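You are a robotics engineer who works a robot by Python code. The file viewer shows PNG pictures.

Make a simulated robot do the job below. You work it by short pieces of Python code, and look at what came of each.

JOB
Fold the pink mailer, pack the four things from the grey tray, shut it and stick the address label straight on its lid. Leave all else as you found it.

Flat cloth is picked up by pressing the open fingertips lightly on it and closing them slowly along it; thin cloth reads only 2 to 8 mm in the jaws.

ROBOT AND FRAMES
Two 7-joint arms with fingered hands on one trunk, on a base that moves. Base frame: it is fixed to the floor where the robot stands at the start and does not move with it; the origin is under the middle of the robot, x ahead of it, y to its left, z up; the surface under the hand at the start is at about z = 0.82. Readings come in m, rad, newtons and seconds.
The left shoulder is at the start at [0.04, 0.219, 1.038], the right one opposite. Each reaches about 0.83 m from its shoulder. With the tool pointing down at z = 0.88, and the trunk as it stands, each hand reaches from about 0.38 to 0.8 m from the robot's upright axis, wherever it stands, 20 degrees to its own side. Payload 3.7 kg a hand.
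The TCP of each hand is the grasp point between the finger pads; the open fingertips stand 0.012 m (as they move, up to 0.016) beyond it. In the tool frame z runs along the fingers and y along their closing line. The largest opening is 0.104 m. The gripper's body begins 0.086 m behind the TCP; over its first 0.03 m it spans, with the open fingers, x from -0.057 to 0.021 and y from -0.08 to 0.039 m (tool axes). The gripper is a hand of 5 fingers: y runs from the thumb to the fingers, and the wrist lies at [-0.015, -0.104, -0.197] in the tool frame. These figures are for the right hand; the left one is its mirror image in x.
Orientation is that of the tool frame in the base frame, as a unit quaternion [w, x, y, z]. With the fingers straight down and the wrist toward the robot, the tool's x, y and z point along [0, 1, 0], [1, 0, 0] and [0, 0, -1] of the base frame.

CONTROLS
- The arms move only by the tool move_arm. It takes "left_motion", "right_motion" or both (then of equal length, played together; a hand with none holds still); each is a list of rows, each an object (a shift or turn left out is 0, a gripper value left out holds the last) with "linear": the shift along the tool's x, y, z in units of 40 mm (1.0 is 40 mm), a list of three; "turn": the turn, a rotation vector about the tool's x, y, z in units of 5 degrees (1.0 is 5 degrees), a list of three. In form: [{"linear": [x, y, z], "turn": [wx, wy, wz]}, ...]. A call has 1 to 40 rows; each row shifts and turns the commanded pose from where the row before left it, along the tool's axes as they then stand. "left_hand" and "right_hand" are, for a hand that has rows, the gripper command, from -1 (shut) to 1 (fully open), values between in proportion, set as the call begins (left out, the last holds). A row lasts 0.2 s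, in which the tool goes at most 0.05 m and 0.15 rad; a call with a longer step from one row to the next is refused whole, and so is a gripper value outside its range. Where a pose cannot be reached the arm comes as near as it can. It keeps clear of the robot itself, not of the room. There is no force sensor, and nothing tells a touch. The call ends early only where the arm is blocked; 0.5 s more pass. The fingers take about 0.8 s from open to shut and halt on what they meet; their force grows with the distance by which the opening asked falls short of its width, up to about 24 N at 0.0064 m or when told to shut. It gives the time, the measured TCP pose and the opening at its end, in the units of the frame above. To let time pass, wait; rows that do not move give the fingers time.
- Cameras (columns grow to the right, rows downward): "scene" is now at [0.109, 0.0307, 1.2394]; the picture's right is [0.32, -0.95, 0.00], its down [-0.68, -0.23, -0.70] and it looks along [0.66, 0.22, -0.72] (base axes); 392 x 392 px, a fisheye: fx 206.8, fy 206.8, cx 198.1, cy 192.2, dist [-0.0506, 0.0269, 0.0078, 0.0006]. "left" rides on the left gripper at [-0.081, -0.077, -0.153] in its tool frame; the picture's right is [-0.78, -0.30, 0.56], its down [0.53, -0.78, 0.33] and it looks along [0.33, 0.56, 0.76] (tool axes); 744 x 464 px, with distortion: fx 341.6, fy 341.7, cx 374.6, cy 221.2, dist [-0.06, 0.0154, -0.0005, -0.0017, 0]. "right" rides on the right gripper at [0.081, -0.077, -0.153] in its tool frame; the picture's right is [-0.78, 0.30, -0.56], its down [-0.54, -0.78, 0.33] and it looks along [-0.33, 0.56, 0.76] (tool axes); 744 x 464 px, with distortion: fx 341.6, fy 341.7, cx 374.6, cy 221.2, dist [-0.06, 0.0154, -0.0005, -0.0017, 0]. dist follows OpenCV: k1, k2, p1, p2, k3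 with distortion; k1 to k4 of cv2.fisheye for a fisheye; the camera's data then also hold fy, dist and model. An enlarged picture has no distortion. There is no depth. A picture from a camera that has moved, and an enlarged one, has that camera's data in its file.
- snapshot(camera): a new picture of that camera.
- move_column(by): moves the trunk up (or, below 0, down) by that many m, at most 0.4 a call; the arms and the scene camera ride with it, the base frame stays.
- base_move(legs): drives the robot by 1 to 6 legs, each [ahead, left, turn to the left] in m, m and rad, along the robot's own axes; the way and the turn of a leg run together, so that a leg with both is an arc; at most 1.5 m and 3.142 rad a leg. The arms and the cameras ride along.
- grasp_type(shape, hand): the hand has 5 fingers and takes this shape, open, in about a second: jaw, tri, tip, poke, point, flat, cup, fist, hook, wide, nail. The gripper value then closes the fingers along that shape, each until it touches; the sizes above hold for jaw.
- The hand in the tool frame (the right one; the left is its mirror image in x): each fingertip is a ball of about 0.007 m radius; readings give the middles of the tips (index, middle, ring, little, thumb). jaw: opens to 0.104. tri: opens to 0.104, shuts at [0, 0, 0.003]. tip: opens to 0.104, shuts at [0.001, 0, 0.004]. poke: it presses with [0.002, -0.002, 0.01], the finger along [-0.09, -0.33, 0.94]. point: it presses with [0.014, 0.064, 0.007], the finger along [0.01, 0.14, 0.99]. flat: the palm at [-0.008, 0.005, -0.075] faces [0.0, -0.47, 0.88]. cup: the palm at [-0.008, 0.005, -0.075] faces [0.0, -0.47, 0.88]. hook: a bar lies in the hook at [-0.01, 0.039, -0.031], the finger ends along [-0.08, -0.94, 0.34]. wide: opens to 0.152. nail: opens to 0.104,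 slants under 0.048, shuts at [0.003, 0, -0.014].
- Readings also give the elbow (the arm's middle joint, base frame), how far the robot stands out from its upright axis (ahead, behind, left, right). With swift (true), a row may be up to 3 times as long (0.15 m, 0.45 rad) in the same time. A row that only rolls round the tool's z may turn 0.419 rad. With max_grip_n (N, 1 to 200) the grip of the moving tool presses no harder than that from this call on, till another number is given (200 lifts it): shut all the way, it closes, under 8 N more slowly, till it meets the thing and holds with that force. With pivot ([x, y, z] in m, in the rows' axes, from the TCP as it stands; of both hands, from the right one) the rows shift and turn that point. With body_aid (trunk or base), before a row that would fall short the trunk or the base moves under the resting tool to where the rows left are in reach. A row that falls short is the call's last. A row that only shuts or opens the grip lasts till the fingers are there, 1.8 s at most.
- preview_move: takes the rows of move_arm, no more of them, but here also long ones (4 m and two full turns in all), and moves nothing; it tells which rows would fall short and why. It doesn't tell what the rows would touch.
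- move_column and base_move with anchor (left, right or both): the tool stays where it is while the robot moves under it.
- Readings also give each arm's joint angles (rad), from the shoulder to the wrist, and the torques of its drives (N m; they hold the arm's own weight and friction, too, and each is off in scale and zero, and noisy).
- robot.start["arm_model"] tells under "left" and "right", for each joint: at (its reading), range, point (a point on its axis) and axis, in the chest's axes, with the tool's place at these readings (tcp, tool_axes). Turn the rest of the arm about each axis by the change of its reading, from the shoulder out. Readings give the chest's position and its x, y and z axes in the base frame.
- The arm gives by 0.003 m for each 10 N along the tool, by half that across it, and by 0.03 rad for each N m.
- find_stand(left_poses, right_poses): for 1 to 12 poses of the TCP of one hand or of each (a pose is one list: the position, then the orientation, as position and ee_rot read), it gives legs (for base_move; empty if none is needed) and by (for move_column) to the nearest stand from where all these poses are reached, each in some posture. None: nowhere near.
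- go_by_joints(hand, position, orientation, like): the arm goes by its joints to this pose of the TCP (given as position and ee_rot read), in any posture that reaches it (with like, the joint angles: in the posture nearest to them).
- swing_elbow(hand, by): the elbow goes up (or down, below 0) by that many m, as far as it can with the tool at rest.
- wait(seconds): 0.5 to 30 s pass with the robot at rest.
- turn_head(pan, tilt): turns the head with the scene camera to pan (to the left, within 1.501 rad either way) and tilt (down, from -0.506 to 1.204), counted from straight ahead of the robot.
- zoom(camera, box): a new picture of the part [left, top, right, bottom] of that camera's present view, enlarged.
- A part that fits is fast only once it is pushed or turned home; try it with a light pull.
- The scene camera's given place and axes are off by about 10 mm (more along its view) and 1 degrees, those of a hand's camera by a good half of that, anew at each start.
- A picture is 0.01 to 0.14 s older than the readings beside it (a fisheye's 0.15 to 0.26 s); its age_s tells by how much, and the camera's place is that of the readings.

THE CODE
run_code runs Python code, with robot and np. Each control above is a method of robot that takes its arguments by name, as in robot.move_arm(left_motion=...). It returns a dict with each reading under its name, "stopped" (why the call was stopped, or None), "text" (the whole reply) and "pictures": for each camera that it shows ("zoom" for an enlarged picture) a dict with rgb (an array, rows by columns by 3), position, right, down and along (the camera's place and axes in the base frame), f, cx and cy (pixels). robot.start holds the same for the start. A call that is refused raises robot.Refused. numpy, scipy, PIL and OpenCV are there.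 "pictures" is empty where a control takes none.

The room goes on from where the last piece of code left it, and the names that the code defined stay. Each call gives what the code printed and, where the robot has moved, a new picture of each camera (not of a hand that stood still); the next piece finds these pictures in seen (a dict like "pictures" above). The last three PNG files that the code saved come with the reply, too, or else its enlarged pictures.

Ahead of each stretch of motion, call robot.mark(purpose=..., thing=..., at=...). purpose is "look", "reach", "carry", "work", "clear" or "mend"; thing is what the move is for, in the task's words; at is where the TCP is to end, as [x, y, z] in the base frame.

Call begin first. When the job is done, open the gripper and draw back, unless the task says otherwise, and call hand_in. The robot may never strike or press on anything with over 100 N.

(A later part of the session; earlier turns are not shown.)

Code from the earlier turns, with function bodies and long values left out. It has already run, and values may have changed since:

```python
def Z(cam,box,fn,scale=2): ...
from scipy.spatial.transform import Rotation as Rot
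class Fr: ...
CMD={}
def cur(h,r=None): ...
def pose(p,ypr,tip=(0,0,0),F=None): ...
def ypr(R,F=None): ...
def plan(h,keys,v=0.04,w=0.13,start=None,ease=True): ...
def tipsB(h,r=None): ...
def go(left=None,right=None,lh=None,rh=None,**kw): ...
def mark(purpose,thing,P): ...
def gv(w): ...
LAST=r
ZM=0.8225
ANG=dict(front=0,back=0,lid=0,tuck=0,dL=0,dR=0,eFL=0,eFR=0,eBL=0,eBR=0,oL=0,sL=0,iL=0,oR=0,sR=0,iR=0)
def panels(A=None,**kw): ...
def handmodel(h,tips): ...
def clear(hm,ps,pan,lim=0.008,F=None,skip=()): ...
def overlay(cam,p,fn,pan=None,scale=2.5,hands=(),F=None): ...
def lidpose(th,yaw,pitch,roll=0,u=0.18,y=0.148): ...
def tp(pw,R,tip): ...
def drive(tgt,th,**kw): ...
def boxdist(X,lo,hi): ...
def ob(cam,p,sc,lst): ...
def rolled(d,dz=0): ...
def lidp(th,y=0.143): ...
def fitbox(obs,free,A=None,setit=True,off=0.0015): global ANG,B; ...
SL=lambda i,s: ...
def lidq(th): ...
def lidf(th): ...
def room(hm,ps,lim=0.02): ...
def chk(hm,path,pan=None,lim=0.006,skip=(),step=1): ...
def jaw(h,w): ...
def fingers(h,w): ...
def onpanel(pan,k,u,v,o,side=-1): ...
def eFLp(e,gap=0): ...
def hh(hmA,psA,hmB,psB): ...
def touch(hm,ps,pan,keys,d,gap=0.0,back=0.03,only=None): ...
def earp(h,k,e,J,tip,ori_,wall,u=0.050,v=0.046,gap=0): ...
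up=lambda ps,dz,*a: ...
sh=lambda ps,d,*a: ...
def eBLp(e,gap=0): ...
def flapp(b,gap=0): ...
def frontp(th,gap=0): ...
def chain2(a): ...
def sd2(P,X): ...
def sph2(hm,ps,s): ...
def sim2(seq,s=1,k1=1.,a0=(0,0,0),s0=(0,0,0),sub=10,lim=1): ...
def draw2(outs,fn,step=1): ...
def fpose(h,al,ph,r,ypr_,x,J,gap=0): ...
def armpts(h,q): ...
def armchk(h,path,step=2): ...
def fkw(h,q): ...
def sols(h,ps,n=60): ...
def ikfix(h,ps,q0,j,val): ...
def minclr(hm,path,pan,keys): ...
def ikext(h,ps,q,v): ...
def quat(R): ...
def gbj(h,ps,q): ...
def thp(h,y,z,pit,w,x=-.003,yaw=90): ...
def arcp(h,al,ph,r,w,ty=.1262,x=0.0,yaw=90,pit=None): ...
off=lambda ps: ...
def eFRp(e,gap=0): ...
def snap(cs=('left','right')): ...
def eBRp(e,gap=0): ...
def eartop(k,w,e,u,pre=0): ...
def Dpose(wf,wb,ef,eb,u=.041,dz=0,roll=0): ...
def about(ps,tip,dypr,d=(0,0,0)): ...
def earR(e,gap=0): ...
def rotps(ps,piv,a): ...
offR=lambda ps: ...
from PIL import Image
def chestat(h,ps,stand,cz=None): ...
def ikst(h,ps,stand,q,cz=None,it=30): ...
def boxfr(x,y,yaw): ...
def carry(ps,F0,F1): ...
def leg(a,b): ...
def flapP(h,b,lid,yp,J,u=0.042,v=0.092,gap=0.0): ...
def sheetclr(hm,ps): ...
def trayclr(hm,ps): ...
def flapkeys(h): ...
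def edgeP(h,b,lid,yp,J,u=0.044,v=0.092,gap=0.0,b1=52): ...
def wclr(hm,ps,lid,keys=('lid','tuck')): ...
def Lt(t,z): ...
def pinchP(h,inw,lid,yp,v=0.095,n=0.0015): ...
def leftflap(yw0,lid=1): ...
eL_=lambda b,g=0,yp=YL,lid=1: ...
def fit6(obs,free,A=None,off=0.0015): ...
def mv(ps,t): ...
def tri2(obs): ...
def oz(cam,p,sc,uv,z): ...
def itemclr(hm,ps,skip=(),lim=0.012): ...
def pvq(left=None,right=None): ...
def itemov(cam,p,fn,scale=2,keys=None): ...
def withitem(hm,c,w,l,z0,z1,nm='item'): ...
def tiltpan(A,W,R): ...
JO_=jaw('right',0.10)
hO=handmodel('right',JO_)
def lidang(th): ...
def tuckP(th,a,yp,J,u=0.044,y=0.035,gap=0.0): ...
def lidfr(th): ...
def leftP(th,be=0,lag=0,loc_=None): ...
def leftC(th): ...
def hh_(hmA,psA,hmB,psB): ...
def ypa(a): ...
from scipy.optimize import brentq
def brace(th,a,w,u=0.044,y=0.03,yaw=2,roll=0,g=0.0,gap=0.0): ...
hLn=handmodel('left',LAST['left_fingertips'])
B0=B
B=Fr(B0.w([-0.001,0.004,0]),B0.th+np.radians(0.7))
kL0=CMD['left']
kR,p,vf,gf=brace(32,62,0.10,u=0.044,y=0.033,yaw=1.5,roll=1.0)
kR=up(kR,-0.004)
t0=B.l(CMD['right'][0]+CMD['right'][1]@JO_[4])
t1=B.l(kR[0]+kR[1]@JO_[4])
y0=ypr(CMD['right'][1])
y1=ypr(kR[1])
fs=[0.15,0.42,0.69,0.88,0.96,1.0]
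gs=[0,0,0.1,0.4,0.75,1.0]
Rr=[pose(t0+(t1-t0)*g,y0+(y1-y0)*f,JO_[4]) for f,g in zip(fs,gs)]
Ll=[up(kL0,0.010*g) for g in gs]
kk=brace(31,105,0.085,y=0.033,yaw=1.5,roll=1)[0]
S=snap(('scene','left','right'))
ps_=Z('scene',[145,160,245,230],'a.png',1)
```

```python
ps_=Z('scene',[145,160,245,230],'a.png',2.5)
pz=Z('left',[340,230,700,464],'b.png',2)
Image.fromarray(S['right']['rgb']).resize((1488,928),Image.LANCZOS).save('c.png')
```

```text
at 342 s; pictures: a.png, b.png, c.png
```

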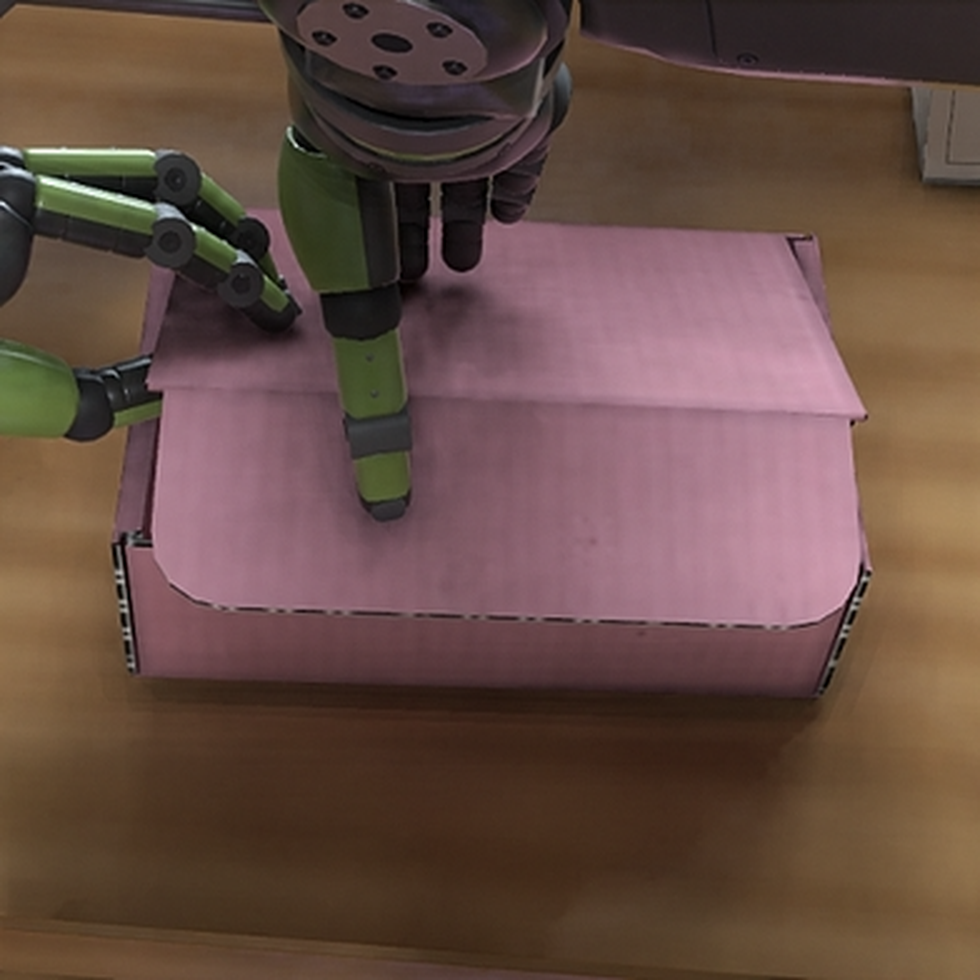

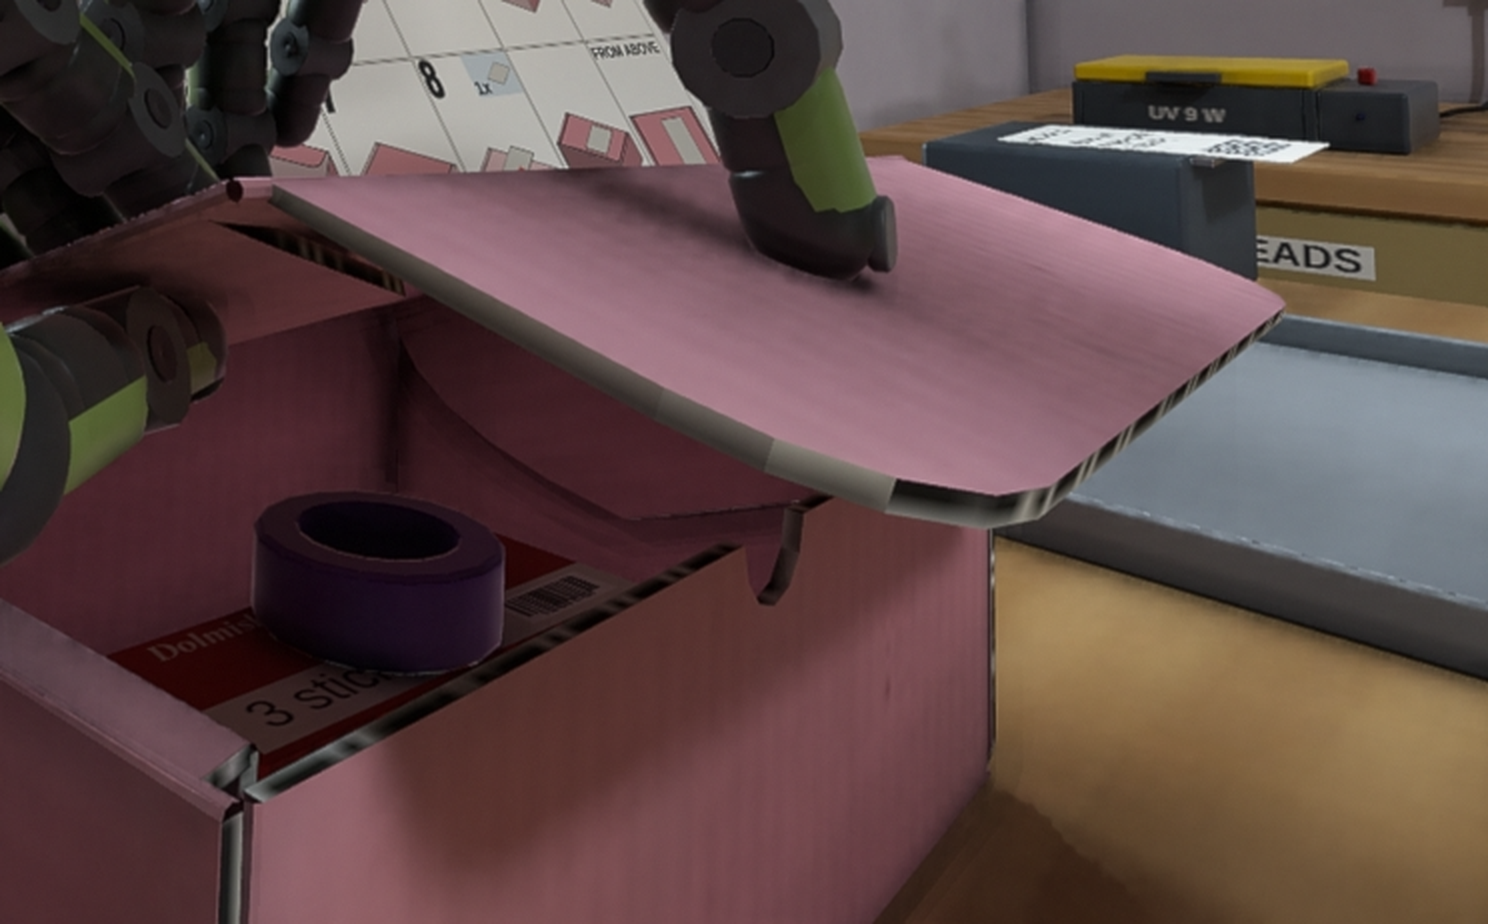

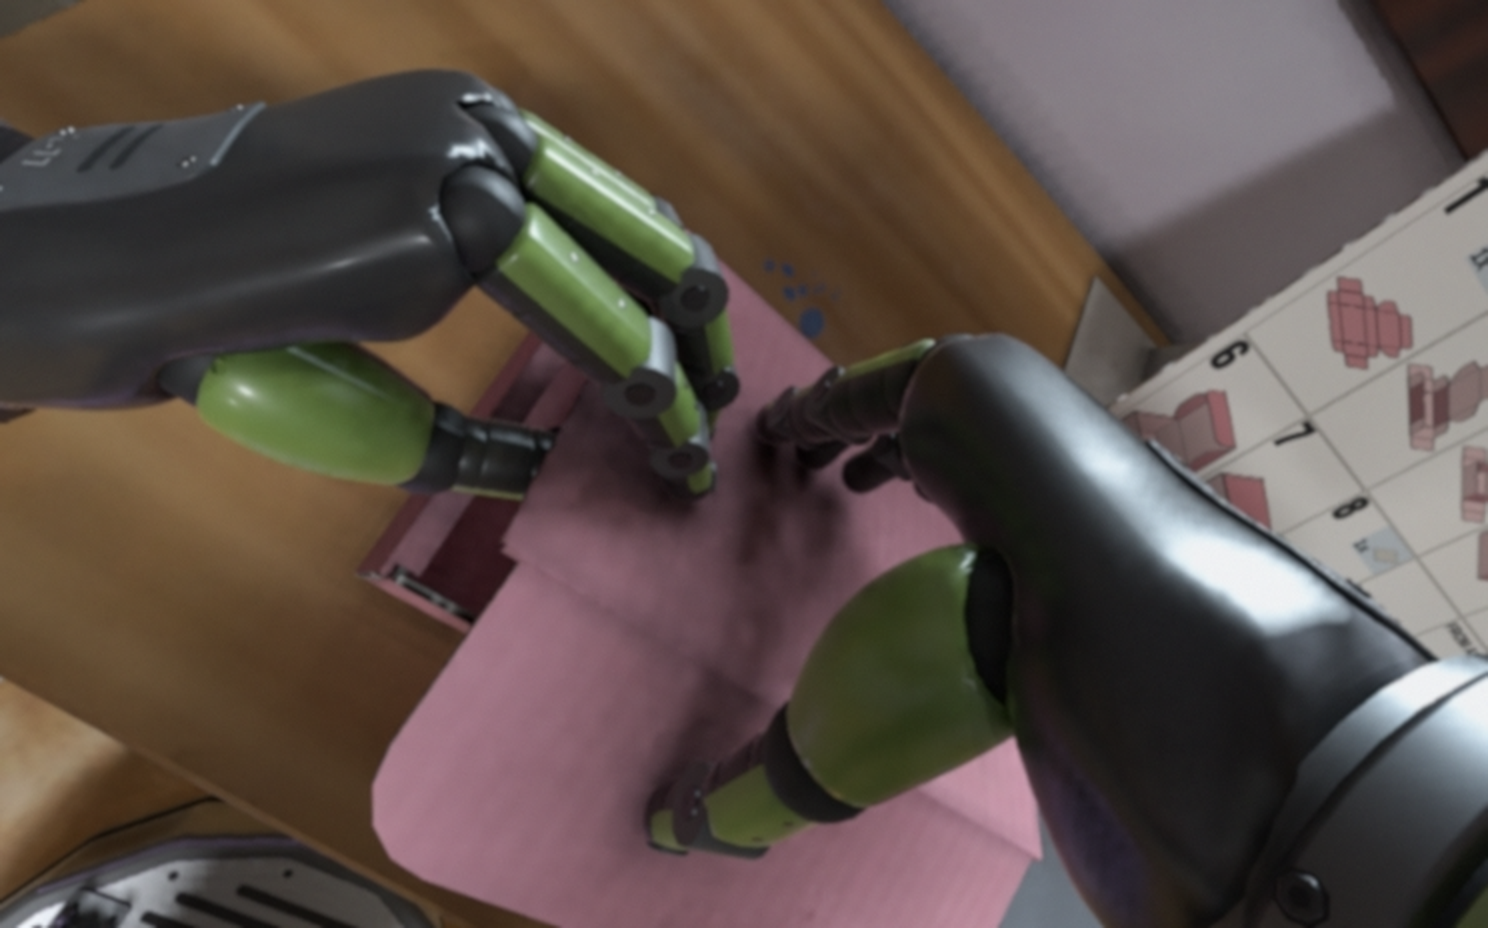

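```python
obs=ob('scene',ps_,2.5,[((148,386),'lid',(.143,.105,-.0015)),((866,416),'lid',(.143,-.105,-.0015)),((213,604),'tuck',(.067,.081,-.0015)),((792,625),'tuck',(.067,-.081,-.0015)),
 ((112,542),'oL',(.0725,-.075,-.0015)),((872,570),'oR',(.0725,-.075,-.0015)),((129,674),'oL',(0,-.075,-.0015)),((823,696),'oR',(0,-.075,-.0015)),((818,235),'oR',(.0725,.075,-.0015))])
obs+=ob('left',pz,2,[((992,772),'oR',(0,-.075,0)),((275,185),'tuck',(0,.099,-.0015)),((632,519),'dR',(.063,.063,.0015)),((250,797),'front',(.072,.113,0)),((1046,487),'tuck',(.067,.081,-.0015)),((1284,308),'tuck',(.067,-.081,-.0015)),((235,188),'lid',(.143,.105,0))])
obs+=ob('right',S['right'],2,[((503,550),'lid',(.143,.105,-.0015)),((1040,860),'lid',(.143,-.105,-.0015)),((357,573),'oL',(.0725,-.075,-.0015))])
A_=dict(ANG);A_['tuck']=45;A_['lid']=lidang(25)
A2,W2,R2=fit6(obs,['x','y','th','rx','ry','z','lid','tuck','dR'],A_)
pan2=panels(A2)
def state(A2,W2):
    pan2=panels(A2)
    for nm,X in [('FL',[-.074,.117,ZM]),('FR',[-.074,-.117,ZM]),('BL',[.074,.117,ZM]),('BR',[.074,-.117,ZM]),('hinge',pan2['lid'][0]),('lid front',pan2['tuck'][0]),('tuck tip',onpanel(pan2,'tuck',.067,0,0))]: print(nm,B.l(W2(np.array(X))).round(4))
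    print('theta rel',180-87-A2['lid'],'ZM',ZM)
    o=W2(np.zeros(3));M=np.array([W2(e)-o for e in np.eye(3)]).T
    for h,k,idx in(('left','lid',range(5)),('right','lid',range(3)),('right','tuck',[4])):
        X=(B.w(tipsB(h))-o)@M;p=pan2[k]
        print(h,k,[np.round([(X[i]-p[0])@p[1],(X[i]-p[0])@p[2],-(X[i]-p[0])@p[3]],4).tolist() for i in idx])
state(A2,W2)
```

```text
{'x': 10.6, 'y': 7.8, 'th': -0.3, 'rx': 6.2, 'ry': -1.9, 'z': 16.3, 'lid': 72.9, 'tuck': 33.3, 'dR': 92.3} res [1.2 2.2 1.5 3.2 2.9 1.9 5.  1.4 0.5 2.3 0.6 4.3 2.9 0.7 2.2 1.7 1.2 2.2 3.3]
FL [-0.0632  0.1246  0.8489]
FR [-0.0636 -0.1081  0.8238]
BL [0.0847 0.1238 0.8538]
BR [ 0.0843 -0.1089  0.8286]
hinge [ 0.0859 -0.0003  0.9128]
lid front [-0.05   -0.0048  0.9572]
tuck tip [-0.1146 -0.0029  0.9398]
theta rel 20.105529030431896 ZM 0.8225
left lid [[0.1021, 0.0722, 0.0058], [0.0847, 0.0766, 0.0049], [0.0681, 0.082, 0.0038], [0.0584, 0.0991, 0.0033], [0.0982, 0.0754, -0.0131]]
right lid [[0.0614, 0.0456, 0.0052], [0.0606, 0.0292, 0.0061], [0.0618, 0.0115, 0.01]]
right tuck [[0.0323, 0.036, 0.0068]]
at 342 s; pictures: none, as the robot has not moved
```

```python
def sq(fi,thb,w,yaw=1.5,roll=1.0):
    # pose that puts the index tip at fi and the thumb on the line to thb (box frame)
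    J=jaw('right',w)
    def f(p):
        k=pose(fi,(yaw,p,roll),J[0]);t=B.l(k[0]+k[1]@J[4]);return np.arctan2(t[2]-fi[2],fi[0]-t[0])-np.arctan2(thb[1]-fi[2],fi[0]-thb[0])
    p=brentq(f,-40,40);k=pose(fi,(yaw,p,roll),J[0]);return k,p,B.l(k[0]+k[1]@J[4])
k,p,t=sq((0.0275,0.0425,0.9336-0.0095),(-0.076,0.961-0.0095),0.092);print(B.l(k[0]),p,t)
kL1=up(CMD['left'],0.002)
Rr=plan('right',[k],v=0.003,ease=False);n=len(Rr);Ll=[up(CMD['left'],0.002*(i+1)/n) for i in range(n)]
hm=handmodel('right',jaw('right',0.092));hLn=handmodel('left',LAST['left_fingertips'])
print(n,hh_(hm,up(k,0.009),hLn,cur('left')),pvq(left=Ll,right=Rr))
mark('work','pink mailer tuck flap',k[0])
r=go(left=Ll,right=Rr,rh=gv(0.092))
print(tipsB('right').round(4));print(tipsB('left').round(4))
```

```text
[-0.0228  0.0351  0.9405] -14.322251742601338 [-0.0758  0.0338  0.9514]
3 indexM/ring 22 every row is in reach
t 342.7 stopped None
  left [-0.0076  0.0747  0.9543] [-17.1  51.4 -56.8] w 0.0029 jaw err mm [-3.3  3.2 -1.1] rot [-0.2 -0.1  0.4] 
    q [0.478, 0.644, -0.691, 1.435, -0.333, 0.646, 1.712] tq [17.31, 2.36, 10.09, 10.7, 2.81, 1.91, 0.36]
  right [-0.0195  0.0386  0.9518] [  1.8 -13.    1.5] w 0.0924 jaw err mm [ 3.3  3.5 11.3] rot [ 0.5 -1.3  0.2] 
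    q [1.543, 0.155, -1.625, 1.422, 1.157, -1.347, 1.276] tq [5.57, -0.11, 0.67, 0.75, 1.33, -0.33, 0.08]
[[ 0.028   0.0457  0.9359]
 [ 0.0327  0.0292  0.9355]
 [ 0.0308  0.012   0.9382]
 [ 0.0352 -0.0037  0.955 ]
 [-0.0672  0.0339  0.9588]]
[[-0.0087  0.069   0.9621]
 [ 0.0053  0.0765  0.9524]
 [ 0.017   0.084   0.9438]
 [ 0.033   0.099   0.9485]
 [-0.0137  0.0738  0.9444]]
at 343 s; pictures: scene, right
```

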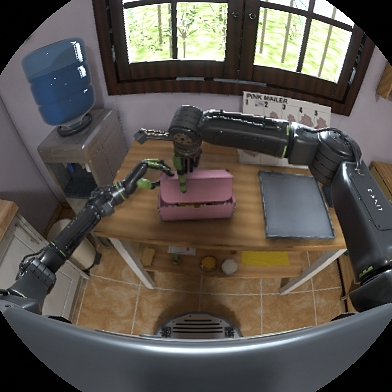

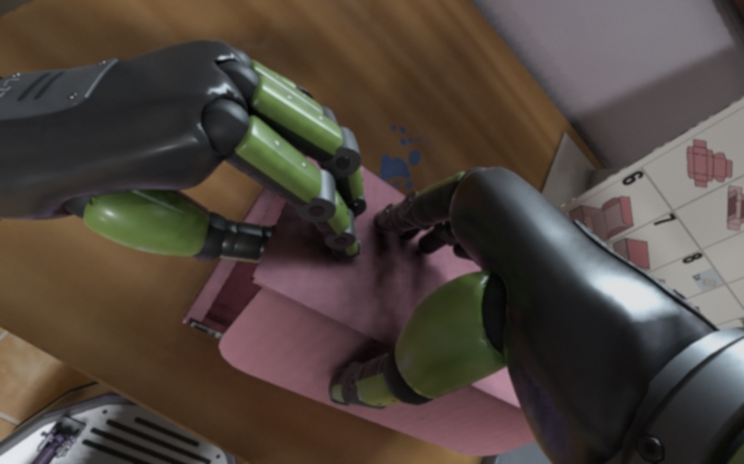

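```python
ANG['lid']=lidang(32);ANG['tuck']=62;ANG['dR']=95
S=snap(('scene','left','right'))
overlay('left',S['left'],'b.png',scale=2)
overlay('right',S['right'],'c.png',scale=2)
ps_=Z('scene',[145,160,245,230],'a.png',1);overlay('scene',ps_,'a.png',scale=2.5)
```

```text
at 343 s; pictures: b.png, c.png, a.png
```

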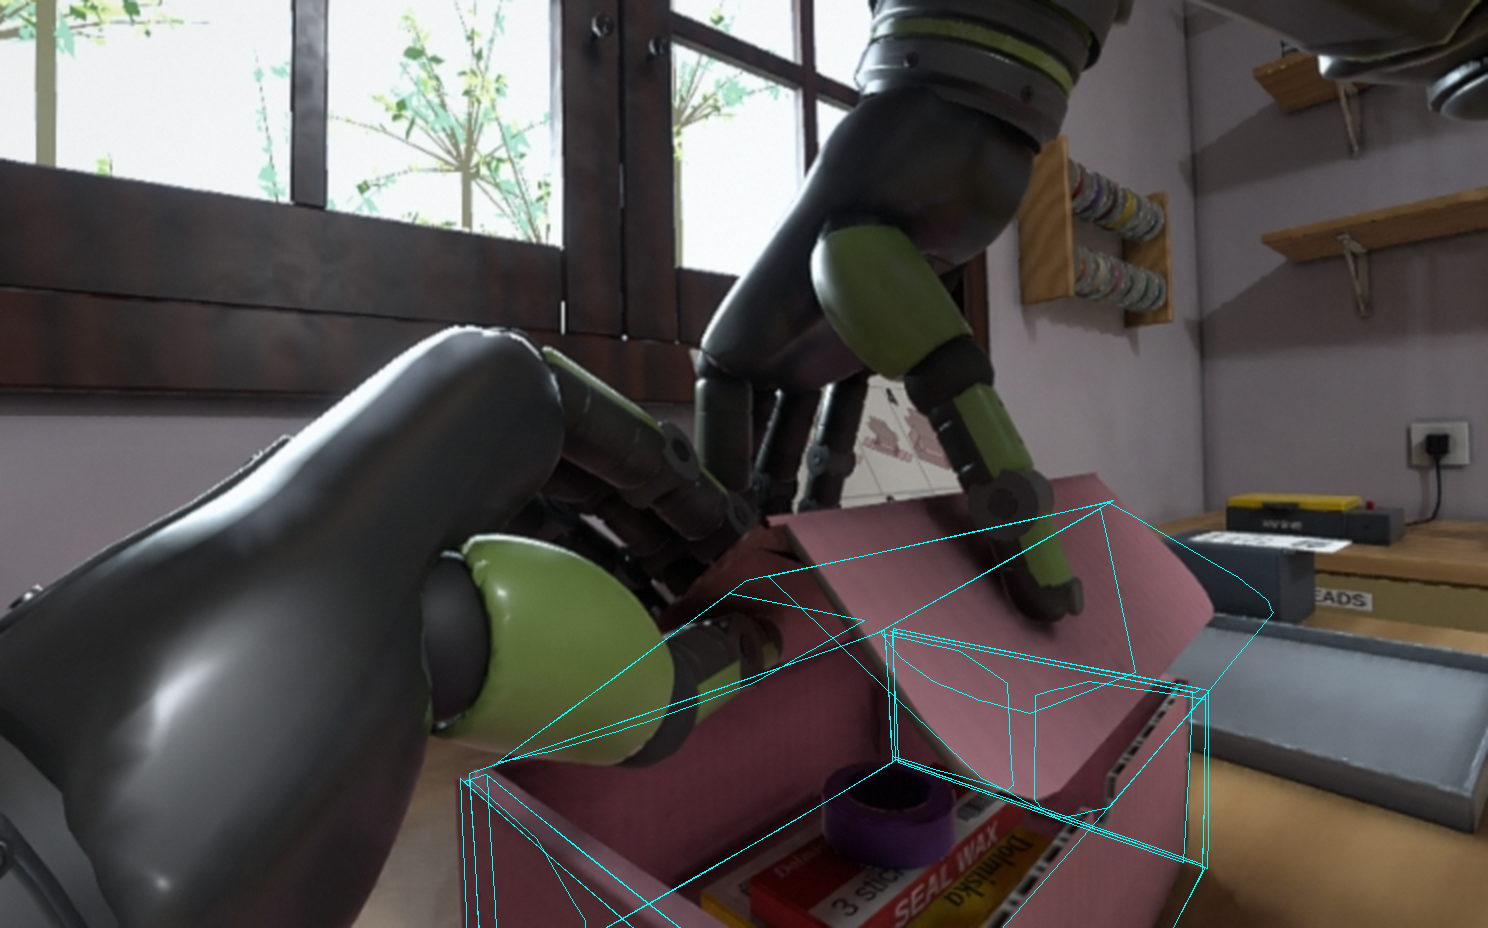

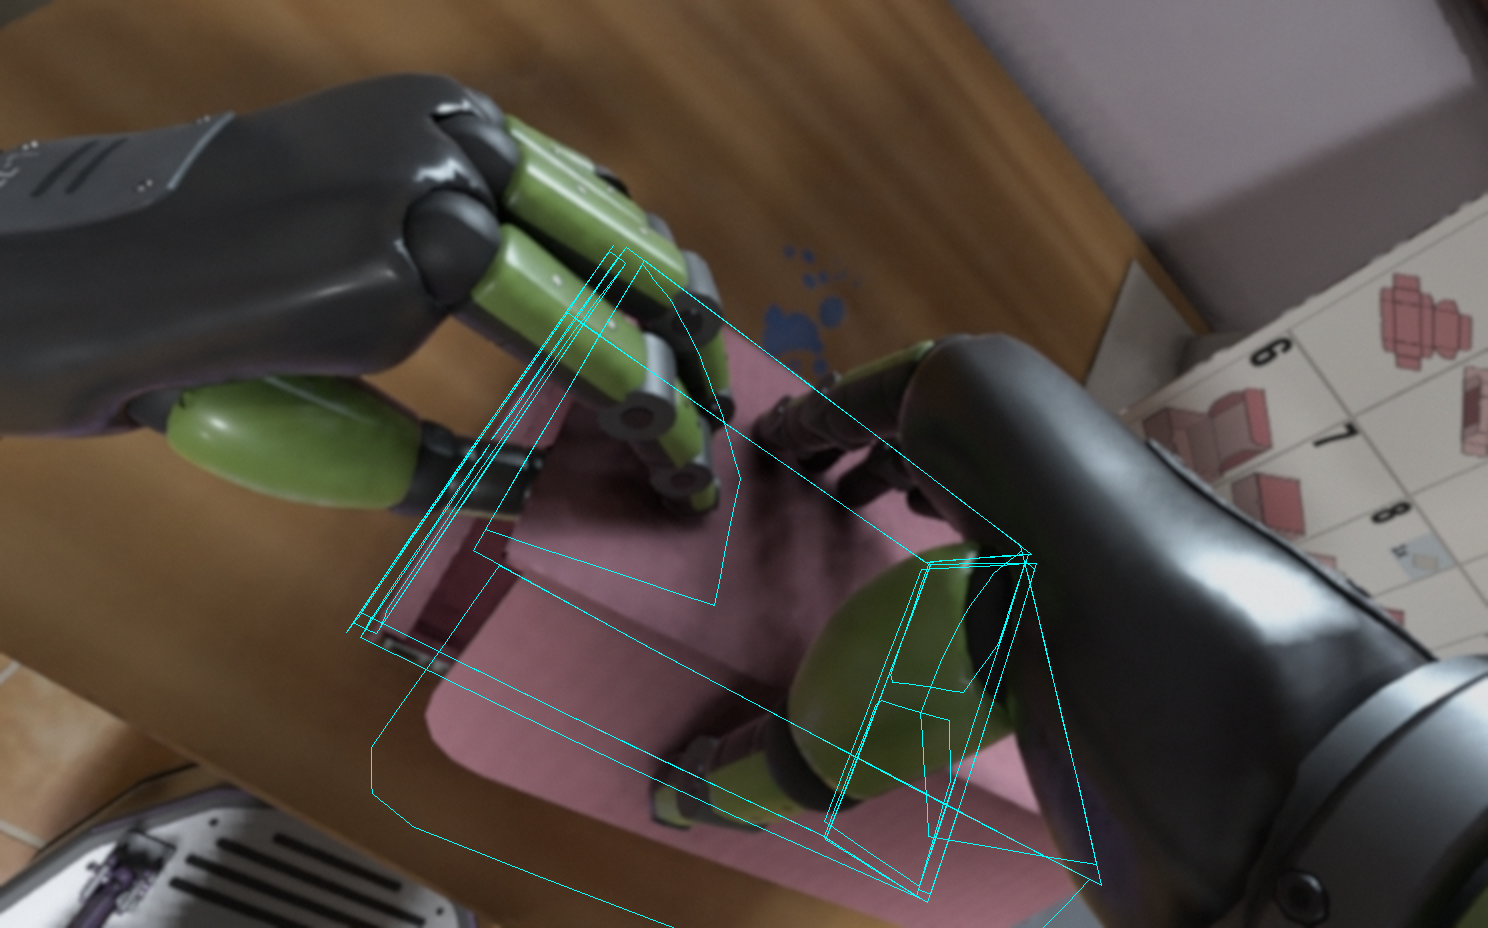

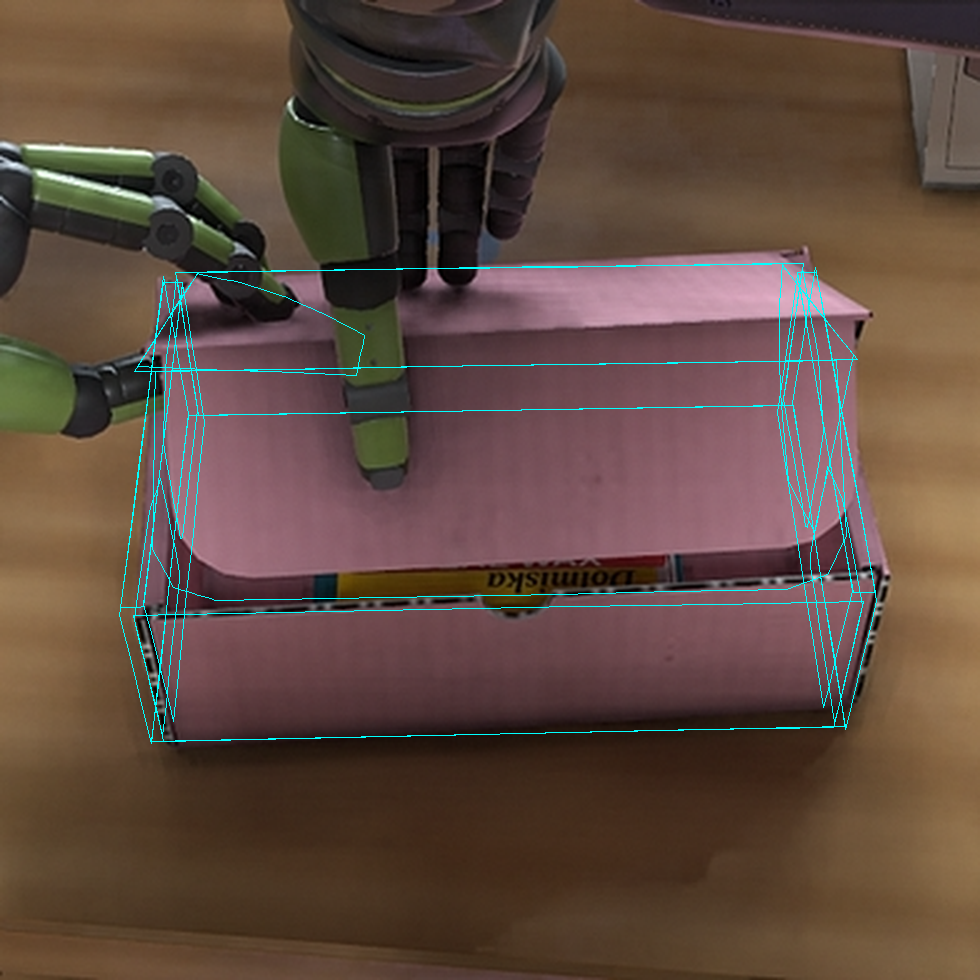

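```python
ps_=Z('scene',[145,160,245,230],'a.png',2.5)
pz=Z('left',[340,230,700,464],'b.png',2)
Image.fromarray(S['right']['rgb']).resize((1488,928),Image.LANCZOS).save('c.png')
```

```text
at 343 s; pictures: a.png, b.png, c.png
```

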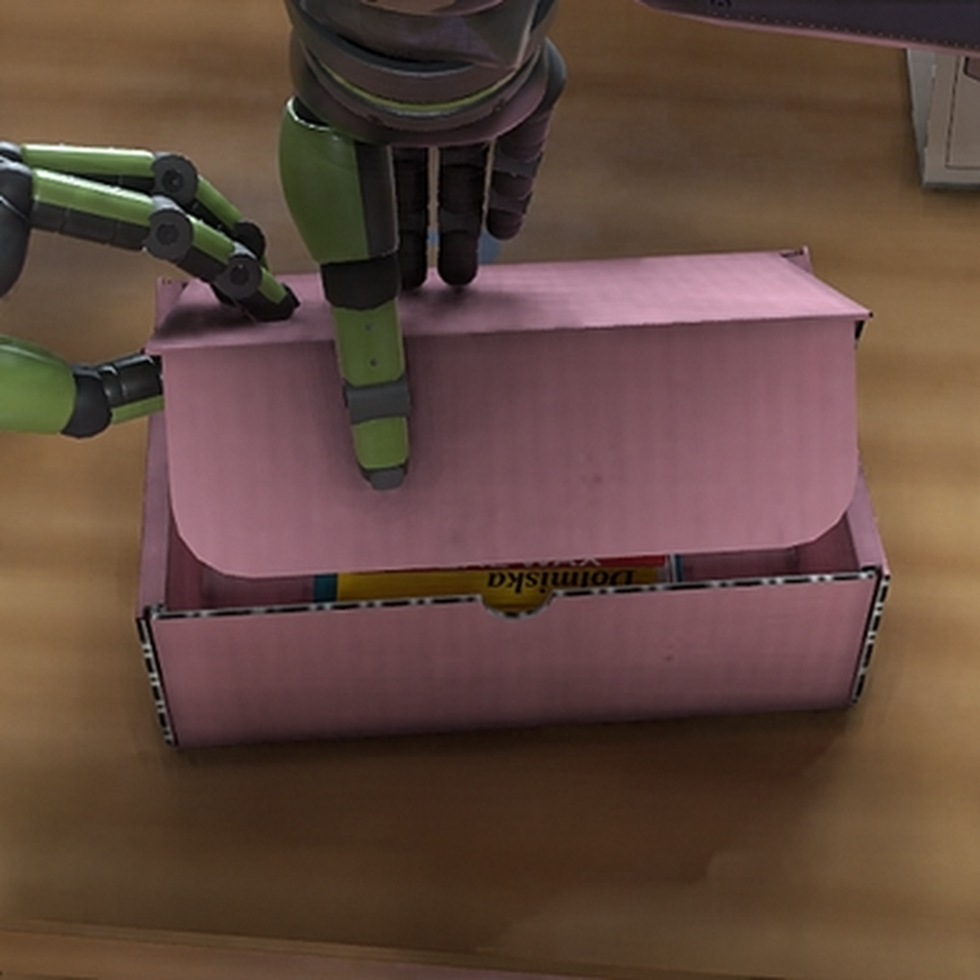

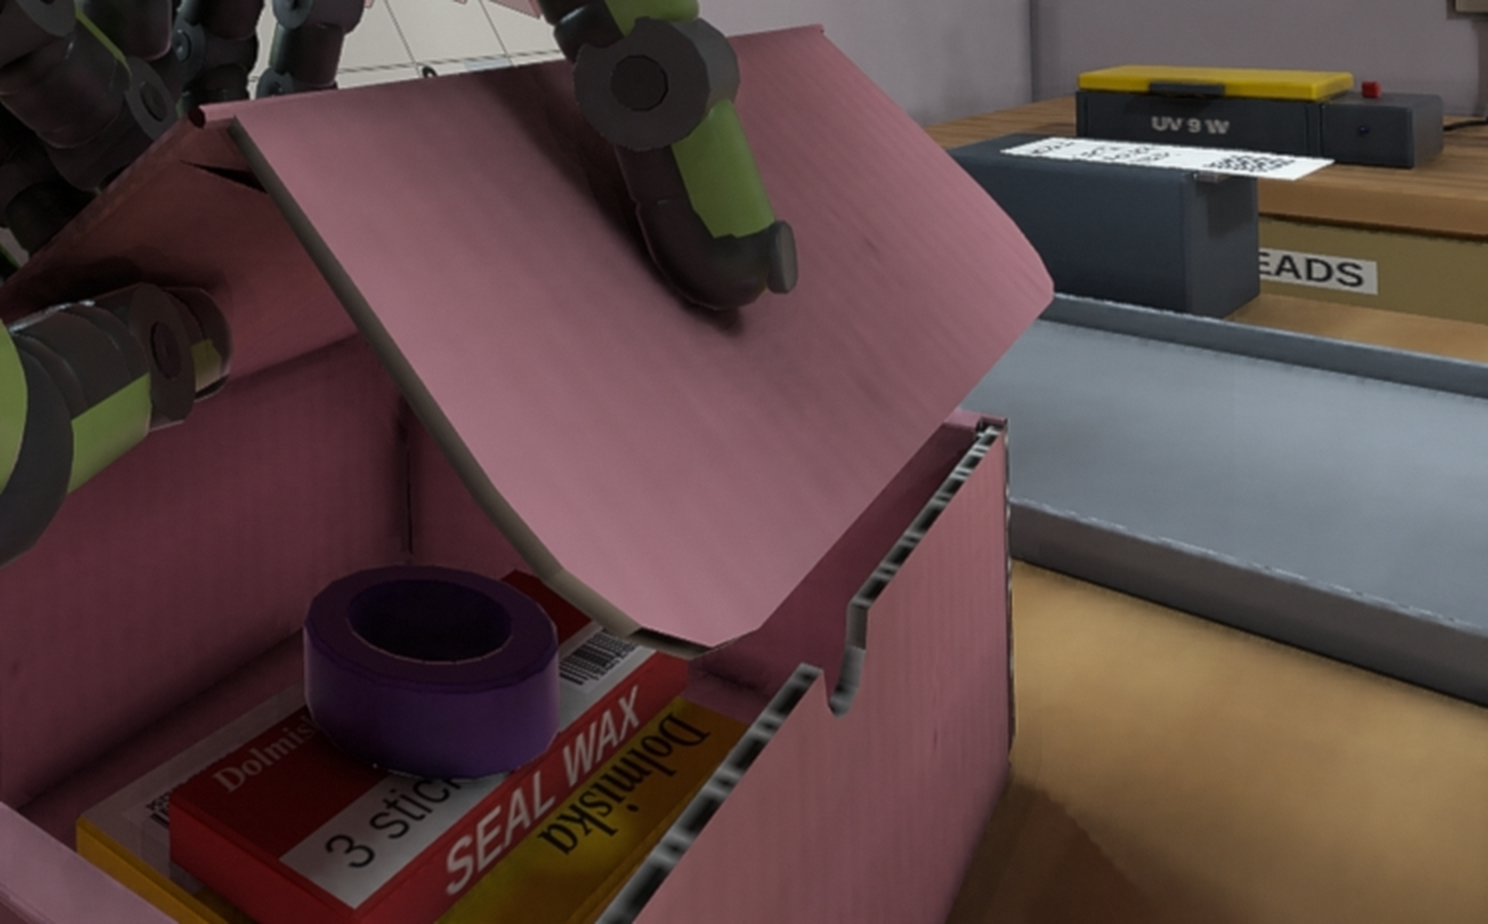

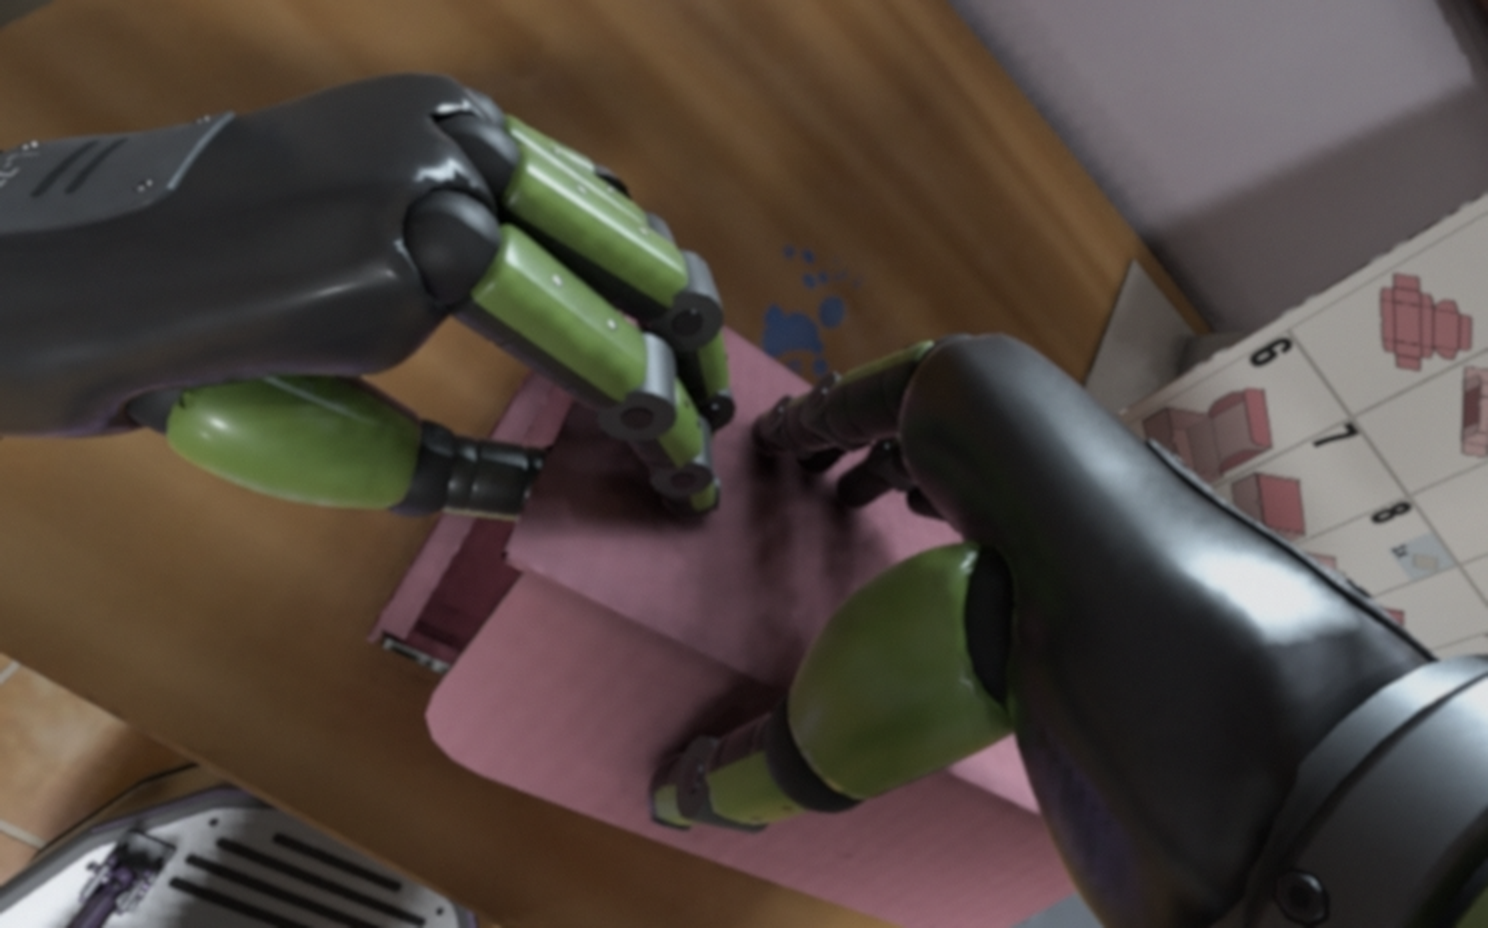

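```python
obs=ob('scene',ps_,2.5,[((146,349),'lid',(.143,.105,-.0015)),((872,315),'lid',(.143,-.105,-.0015)),((224,576),'tuck',(.067,.081,-.0015)),((800,545),'tuck',(.067,-.081,-.0015)),
 ((136,618),'oL',(.0725,-.075,-.0015)),((890,572),'oR',(.0725,-.075,-.0015)),((168,745),'oL',(0,-.075,-.0015)),((860,704),'oR',(0,-.075,-.0015)),((807,247),'oR',(.0725,.075,-.0015)),((158,277),'oL',(.0725,.075,-.0015))])
obs+=ob('left',pz,2,[((1012,762),'oR',(0,-.075,0)),((236,120),'tuck',(0,.099,-.0015)),((995,430),'front',(.072,-.113,0)),((756,632),'tuck',(.067,.081,-.0015)),((1053,295),'tuck',(.067,-.081,-.0015)),((197,117),'lid',(.143,.105,0)),((822,27),'lid',(.143,-.105,-.0015))])
obs+=ob('right',S['right'],2,[((507,555),'lid',(.143,.105,-.0015)),((368,640),'oL',(.0725,-.075,-.0015))])
A_=dict(ANG);A_['tuck']=85;A_['lid']=lidang(36)
A2,W2,R2=fit6(obs,['x','y','th','rx','ry','z','lid','tuck'],A_)
state(A2,W2)
A3,W3,R3=fit6(obs,['x','y','th','lid','tuck'],A_)
state(A3,W3)
```

```text
{'x': 4.1, 'y': -2.0, 'th': 2.7, 'rx': 0.3, 'ry': -1.2, 'z': 2.5, 'lid': 57.8, 'tuck': 78.5} res [1.4 1.2 5.7 1.1 1.1 2.7 1.6 0.7 2.7 1.8 1.  0.4 1.3 0.2 0.4 2.  3.8 0.6 3.8]
FL [-0.0752  0.1114  0.8239]
FR [-0.0643 -0.1223  0.8229]
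BL [0.0726 0.1183 0.8271]
BR [ 0.0835 -0.1154  0.826 ]
hinge [0.0803 0.0013 0.8985]
lid front [-0.0382 -0.0046  0.9784]
tuck tip [-0.0859 -0.0067  0.9314]
theta rel 35.18164314634629 ZM 0.8225
left lid [[0.1065, 0.0721, 0.0046], [0.0891, 0.0789, 0.0045], [0.0744, 0.0858, 0.0041], [0.063, 0.1001, 0.0172], [0.1005, 0.0771, -0.0128]]
right lid [[0.0624, 0.047, 0.0028], [0.0589, 0.0303, 0.0048], [0.0627, 0.0132, 0.0056]]
right tuck [[0.0333, 0.0398, 0.0049]]
{'x': 3.7, 'y': -2.6, 'th': 2.7, 'lid': 58.2, 'tuck': 76.6} res [1.1 1.6 6.  0.8 0.6 2.4 1.4 1.5 2.5 1.4 0.6 3.3 0.3 0.5 0.4 5.2 6.6 1.7 2.7]
FL [-0.0758  0.1108  0.8225]
FR [-0.0647 -0.123   0.8225]
BL [0.0721 0.1177 0.8225]
BR [ 0.0831 -0.116   0.8225]
hinge [0.0813 0.001  0.8944]
lid front [-0.036  -0.0045  0.976 ]
tuck tip [-0.0859 -0.0069  0.9313]
theta rel 34.77238426855042 ZM 0.8225
left lid [[0.1099, 0.0721, 0.0061], [0.0925, 0.079, 0.0063], [0.0778, 0.0859, 0.0062], [0.0667, 0.1002, 0.0195], [0.1037, 0.0772, -0.0111]]
right lid [[0.0657, 0.0471, 0.0049], [0.0622, 0.0304, 0.0068], [0.066, 0.0133, 0.0075]]
right tuck [[0.0333, 0.0398, 0.0067]]
at 343 s; pictures: none, as the robot has not moved
```

```python
r=robot.snapshot(camera='right')
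print(np.array(LAST['right_fingertips']),jaw('right',0.092).round(4))
print([k for k in r.keys()])
if 'right_fingertips' in r: print(np.array(r['right_fingertips']),r['right_grip_width'],B.l(np.array(r['right_position'])),r['right_joint torques'])
print(r['text'][:1500])
```

```text
[[ 0.0054  0.0501  0.0049]
 [-0.0112  0.0543  0.0039]
 [-0.0283  0.0513  0.0014]
 [-0.0437  0.0513 -0.0163]
 [-0.0033 -0.0481  0.0039]] [[ 0.006   0.053   0.0035]
 [-0.011   0.053   0.0044]
 [-0.0279  0.054   0.0004]
 [-0.0429  0.0516 -0.0159]
 [ 0.     -0.054   0.0025]]
['stopped', 'text', 'taken', 'pictures']
taken
at 343 s; pictures: none, as the robot has not moved
```

```python
Bp=B;tipsW=B.w(tipsB('right'))
B=Fr(Bp.w([0.0037,-0.0026,0]),Bp.th+np.radians(2.7));ANG.update(lid=lidang(34.8),tuck=77)
def place(fi,thb,J,yaw,roll):
    def f(p):
        k=pose(fi,(yaw,p,roll),J[0]);t=B.l(k[0]+k[1]@J[4]);return np.arctan2(t[2]-fi[2],fi[0]-t[0])-np.arctan2(thb[2]-fi[2],fi[0]-thb[0])
    p=brentq(f,-40,50);k=pose(fi,(yaw,p,roll),J[0]);return k,p,B.l(k[0]+k[1]@J[4])
print(tipsB('right').round(4),ypr(cur('right')[1]),ypr(CMD['right'][1]))
Jm=np.array(LAST['right_fingertips']);Jn=Jm.copy();Jn[:4,1]-=0.0055;Jn[4,1]+=0.0055
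pan=panels(lid=lidang(34),tuck=103)
fi=tipsB('right')[0]+[0,0,-0.001];tb=onpanel(pan,'tuck',0.037,0.04,0.007)
ya=ypr(cur('right')[1])
k,p,t=place(fi,tb,Jn,ya[0],ya[2]);print(tb,t,p)
eP=cur('right')[0]-CMD['right'][0];eR=cur('right')[1]@CMD['right'][1].T
kc=(k[0]-0.8*eP,Rot.from_rotvec(-0.7*Rot.from_matrix(eR).as_rotvec()).as_matrix()@k[1])
print(clear(handmodel('right',Jn),k,pan,lim=0.008))
Rr=plan('right',[kc],v=0.004,w=0.05,ease=False);n=len(Rr);Ll=[up(CMD['left'],-0.002*(i+1)/n) for i in range(n)]
print(n,B.l(kc[0]),B.l(CMD['right'][0]),pvq(left=Ll,right=Rr))
```

```text
[[ 0.0265  0.0471  0.9359]
 [ 0.0305  0.0304  0.9355]
 [ 0.0278  0.0133  0.9382]
 [ 0.0315 -0.0026  0.955 ]
 [-0.0691  0.0398  0.9588]] [ -0.858  -13.0137   1.4501] [ -1.2    -14.3223   1.    ]
[-0.0606  0.04    0.9423] [-0.0605  0.0397  0.9423] -4.3843904122969874
index/lid:-4 thumb/tuck:-2 middle/lid:-1 ring/lid:-1 thumbM/tuck:5 index/dL:5 thumbM/lid:7
4 [-0.0204  0.0395  0.934 ] [-0.0247  0.0389  0.9405] every row is in reach
at 343 s; pictures: scene
```

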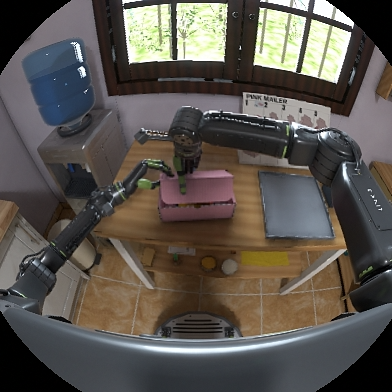

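```python
mark('work','pink mailer tuck flap',kc[0])
r=go(left=Ll,right=Rr,rh=gv(0.081))
print(tipsB('right').round(4));print(np.array(LAST['right_fingertips']));print(tipsB('left').round(4))
```

```text
t 344.5 stopped None
  left [-0.0079  0.0763  0.9544] [-19.8  51.5 -56.8] w 0.0021 jaw err mm [-3.3  1.9  1. ] rot [-0.3 -0.1  0.3] 
    q [0.48, 0.642, -0.691, 1.429, -0.333, 0.648, 1.712] tq [15.59, 3.15, 8.09, 9.17, 2.03, 1.68, 0.2]
  right [-0.0188  0.0424  0.9396] [-0.9 -4.5  1.4] w 0.0921 jaw err mm [1.6 2.9 5.6] rot [ 0.3 -0.8  0.2] 
    q [1.525, 0.182, -1.674, 1.539, 0.97, -1.309, 1.417] tq [9.99, 0.11, 3.46, 0.34, 0.37, 0.21, 0.04]
[[ 0.0322  0.047   0.9307]
 [ 0.0348  0.0305  0.9312]
 [ 0.0317  0.0134  0.9335]
 [ 0.0329 -0.0024  0.9507]
 [-0.0705  0.0429  0.9413]]
[[ 0.0052  0.0515  0.005 ]
 [-0.0112  0.0543  0.0039]
 [-0.0283  0.0513  0.0014]
 [-0.0437  0.0513 -0.0163]
 [-0.0004 -0.0517  0.0024]]
[[-0.0096  0.0704  0.9604]
 [ 0.0038  0.0765  0.9526]
 [ 0.0164  0.0843  0.9443]
 [ 0.0339  0.0986  0.9486]
 [-0.0128  0.0764  0.9431]]
at 344 s; pictures: scene, right
```

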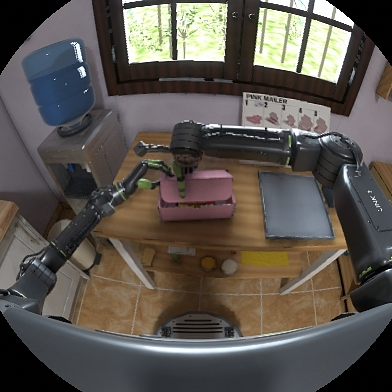

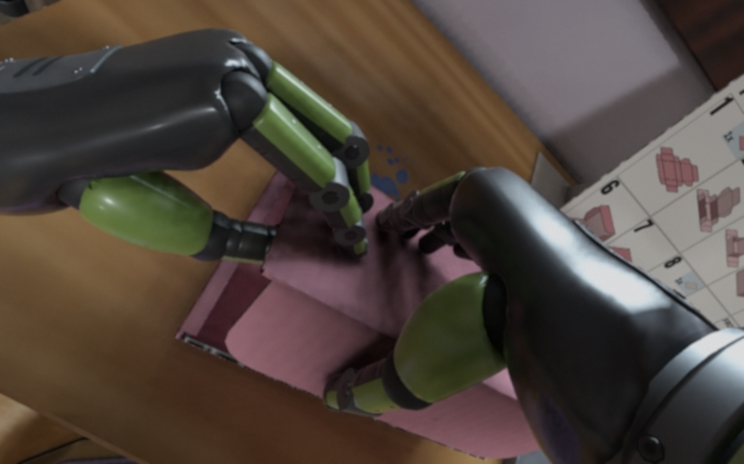

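```python
ANG.update(lid=lidang(34),tuck=103)
S=snap(('scene','left','right'))
pz=Z('left',[340,230,700,464],'b.png',2);overlay('left',pz,'b.png',scale=2)
overlay('right',S['right'],'c.png',scale=2)
ps_=Z('scene',[145,160,245,230],'a.png',1);overlay('scene',ps_,'a.png',scale=2.5)
```

```text
at 344 s; pictures: b.png, c.png, a.png
```

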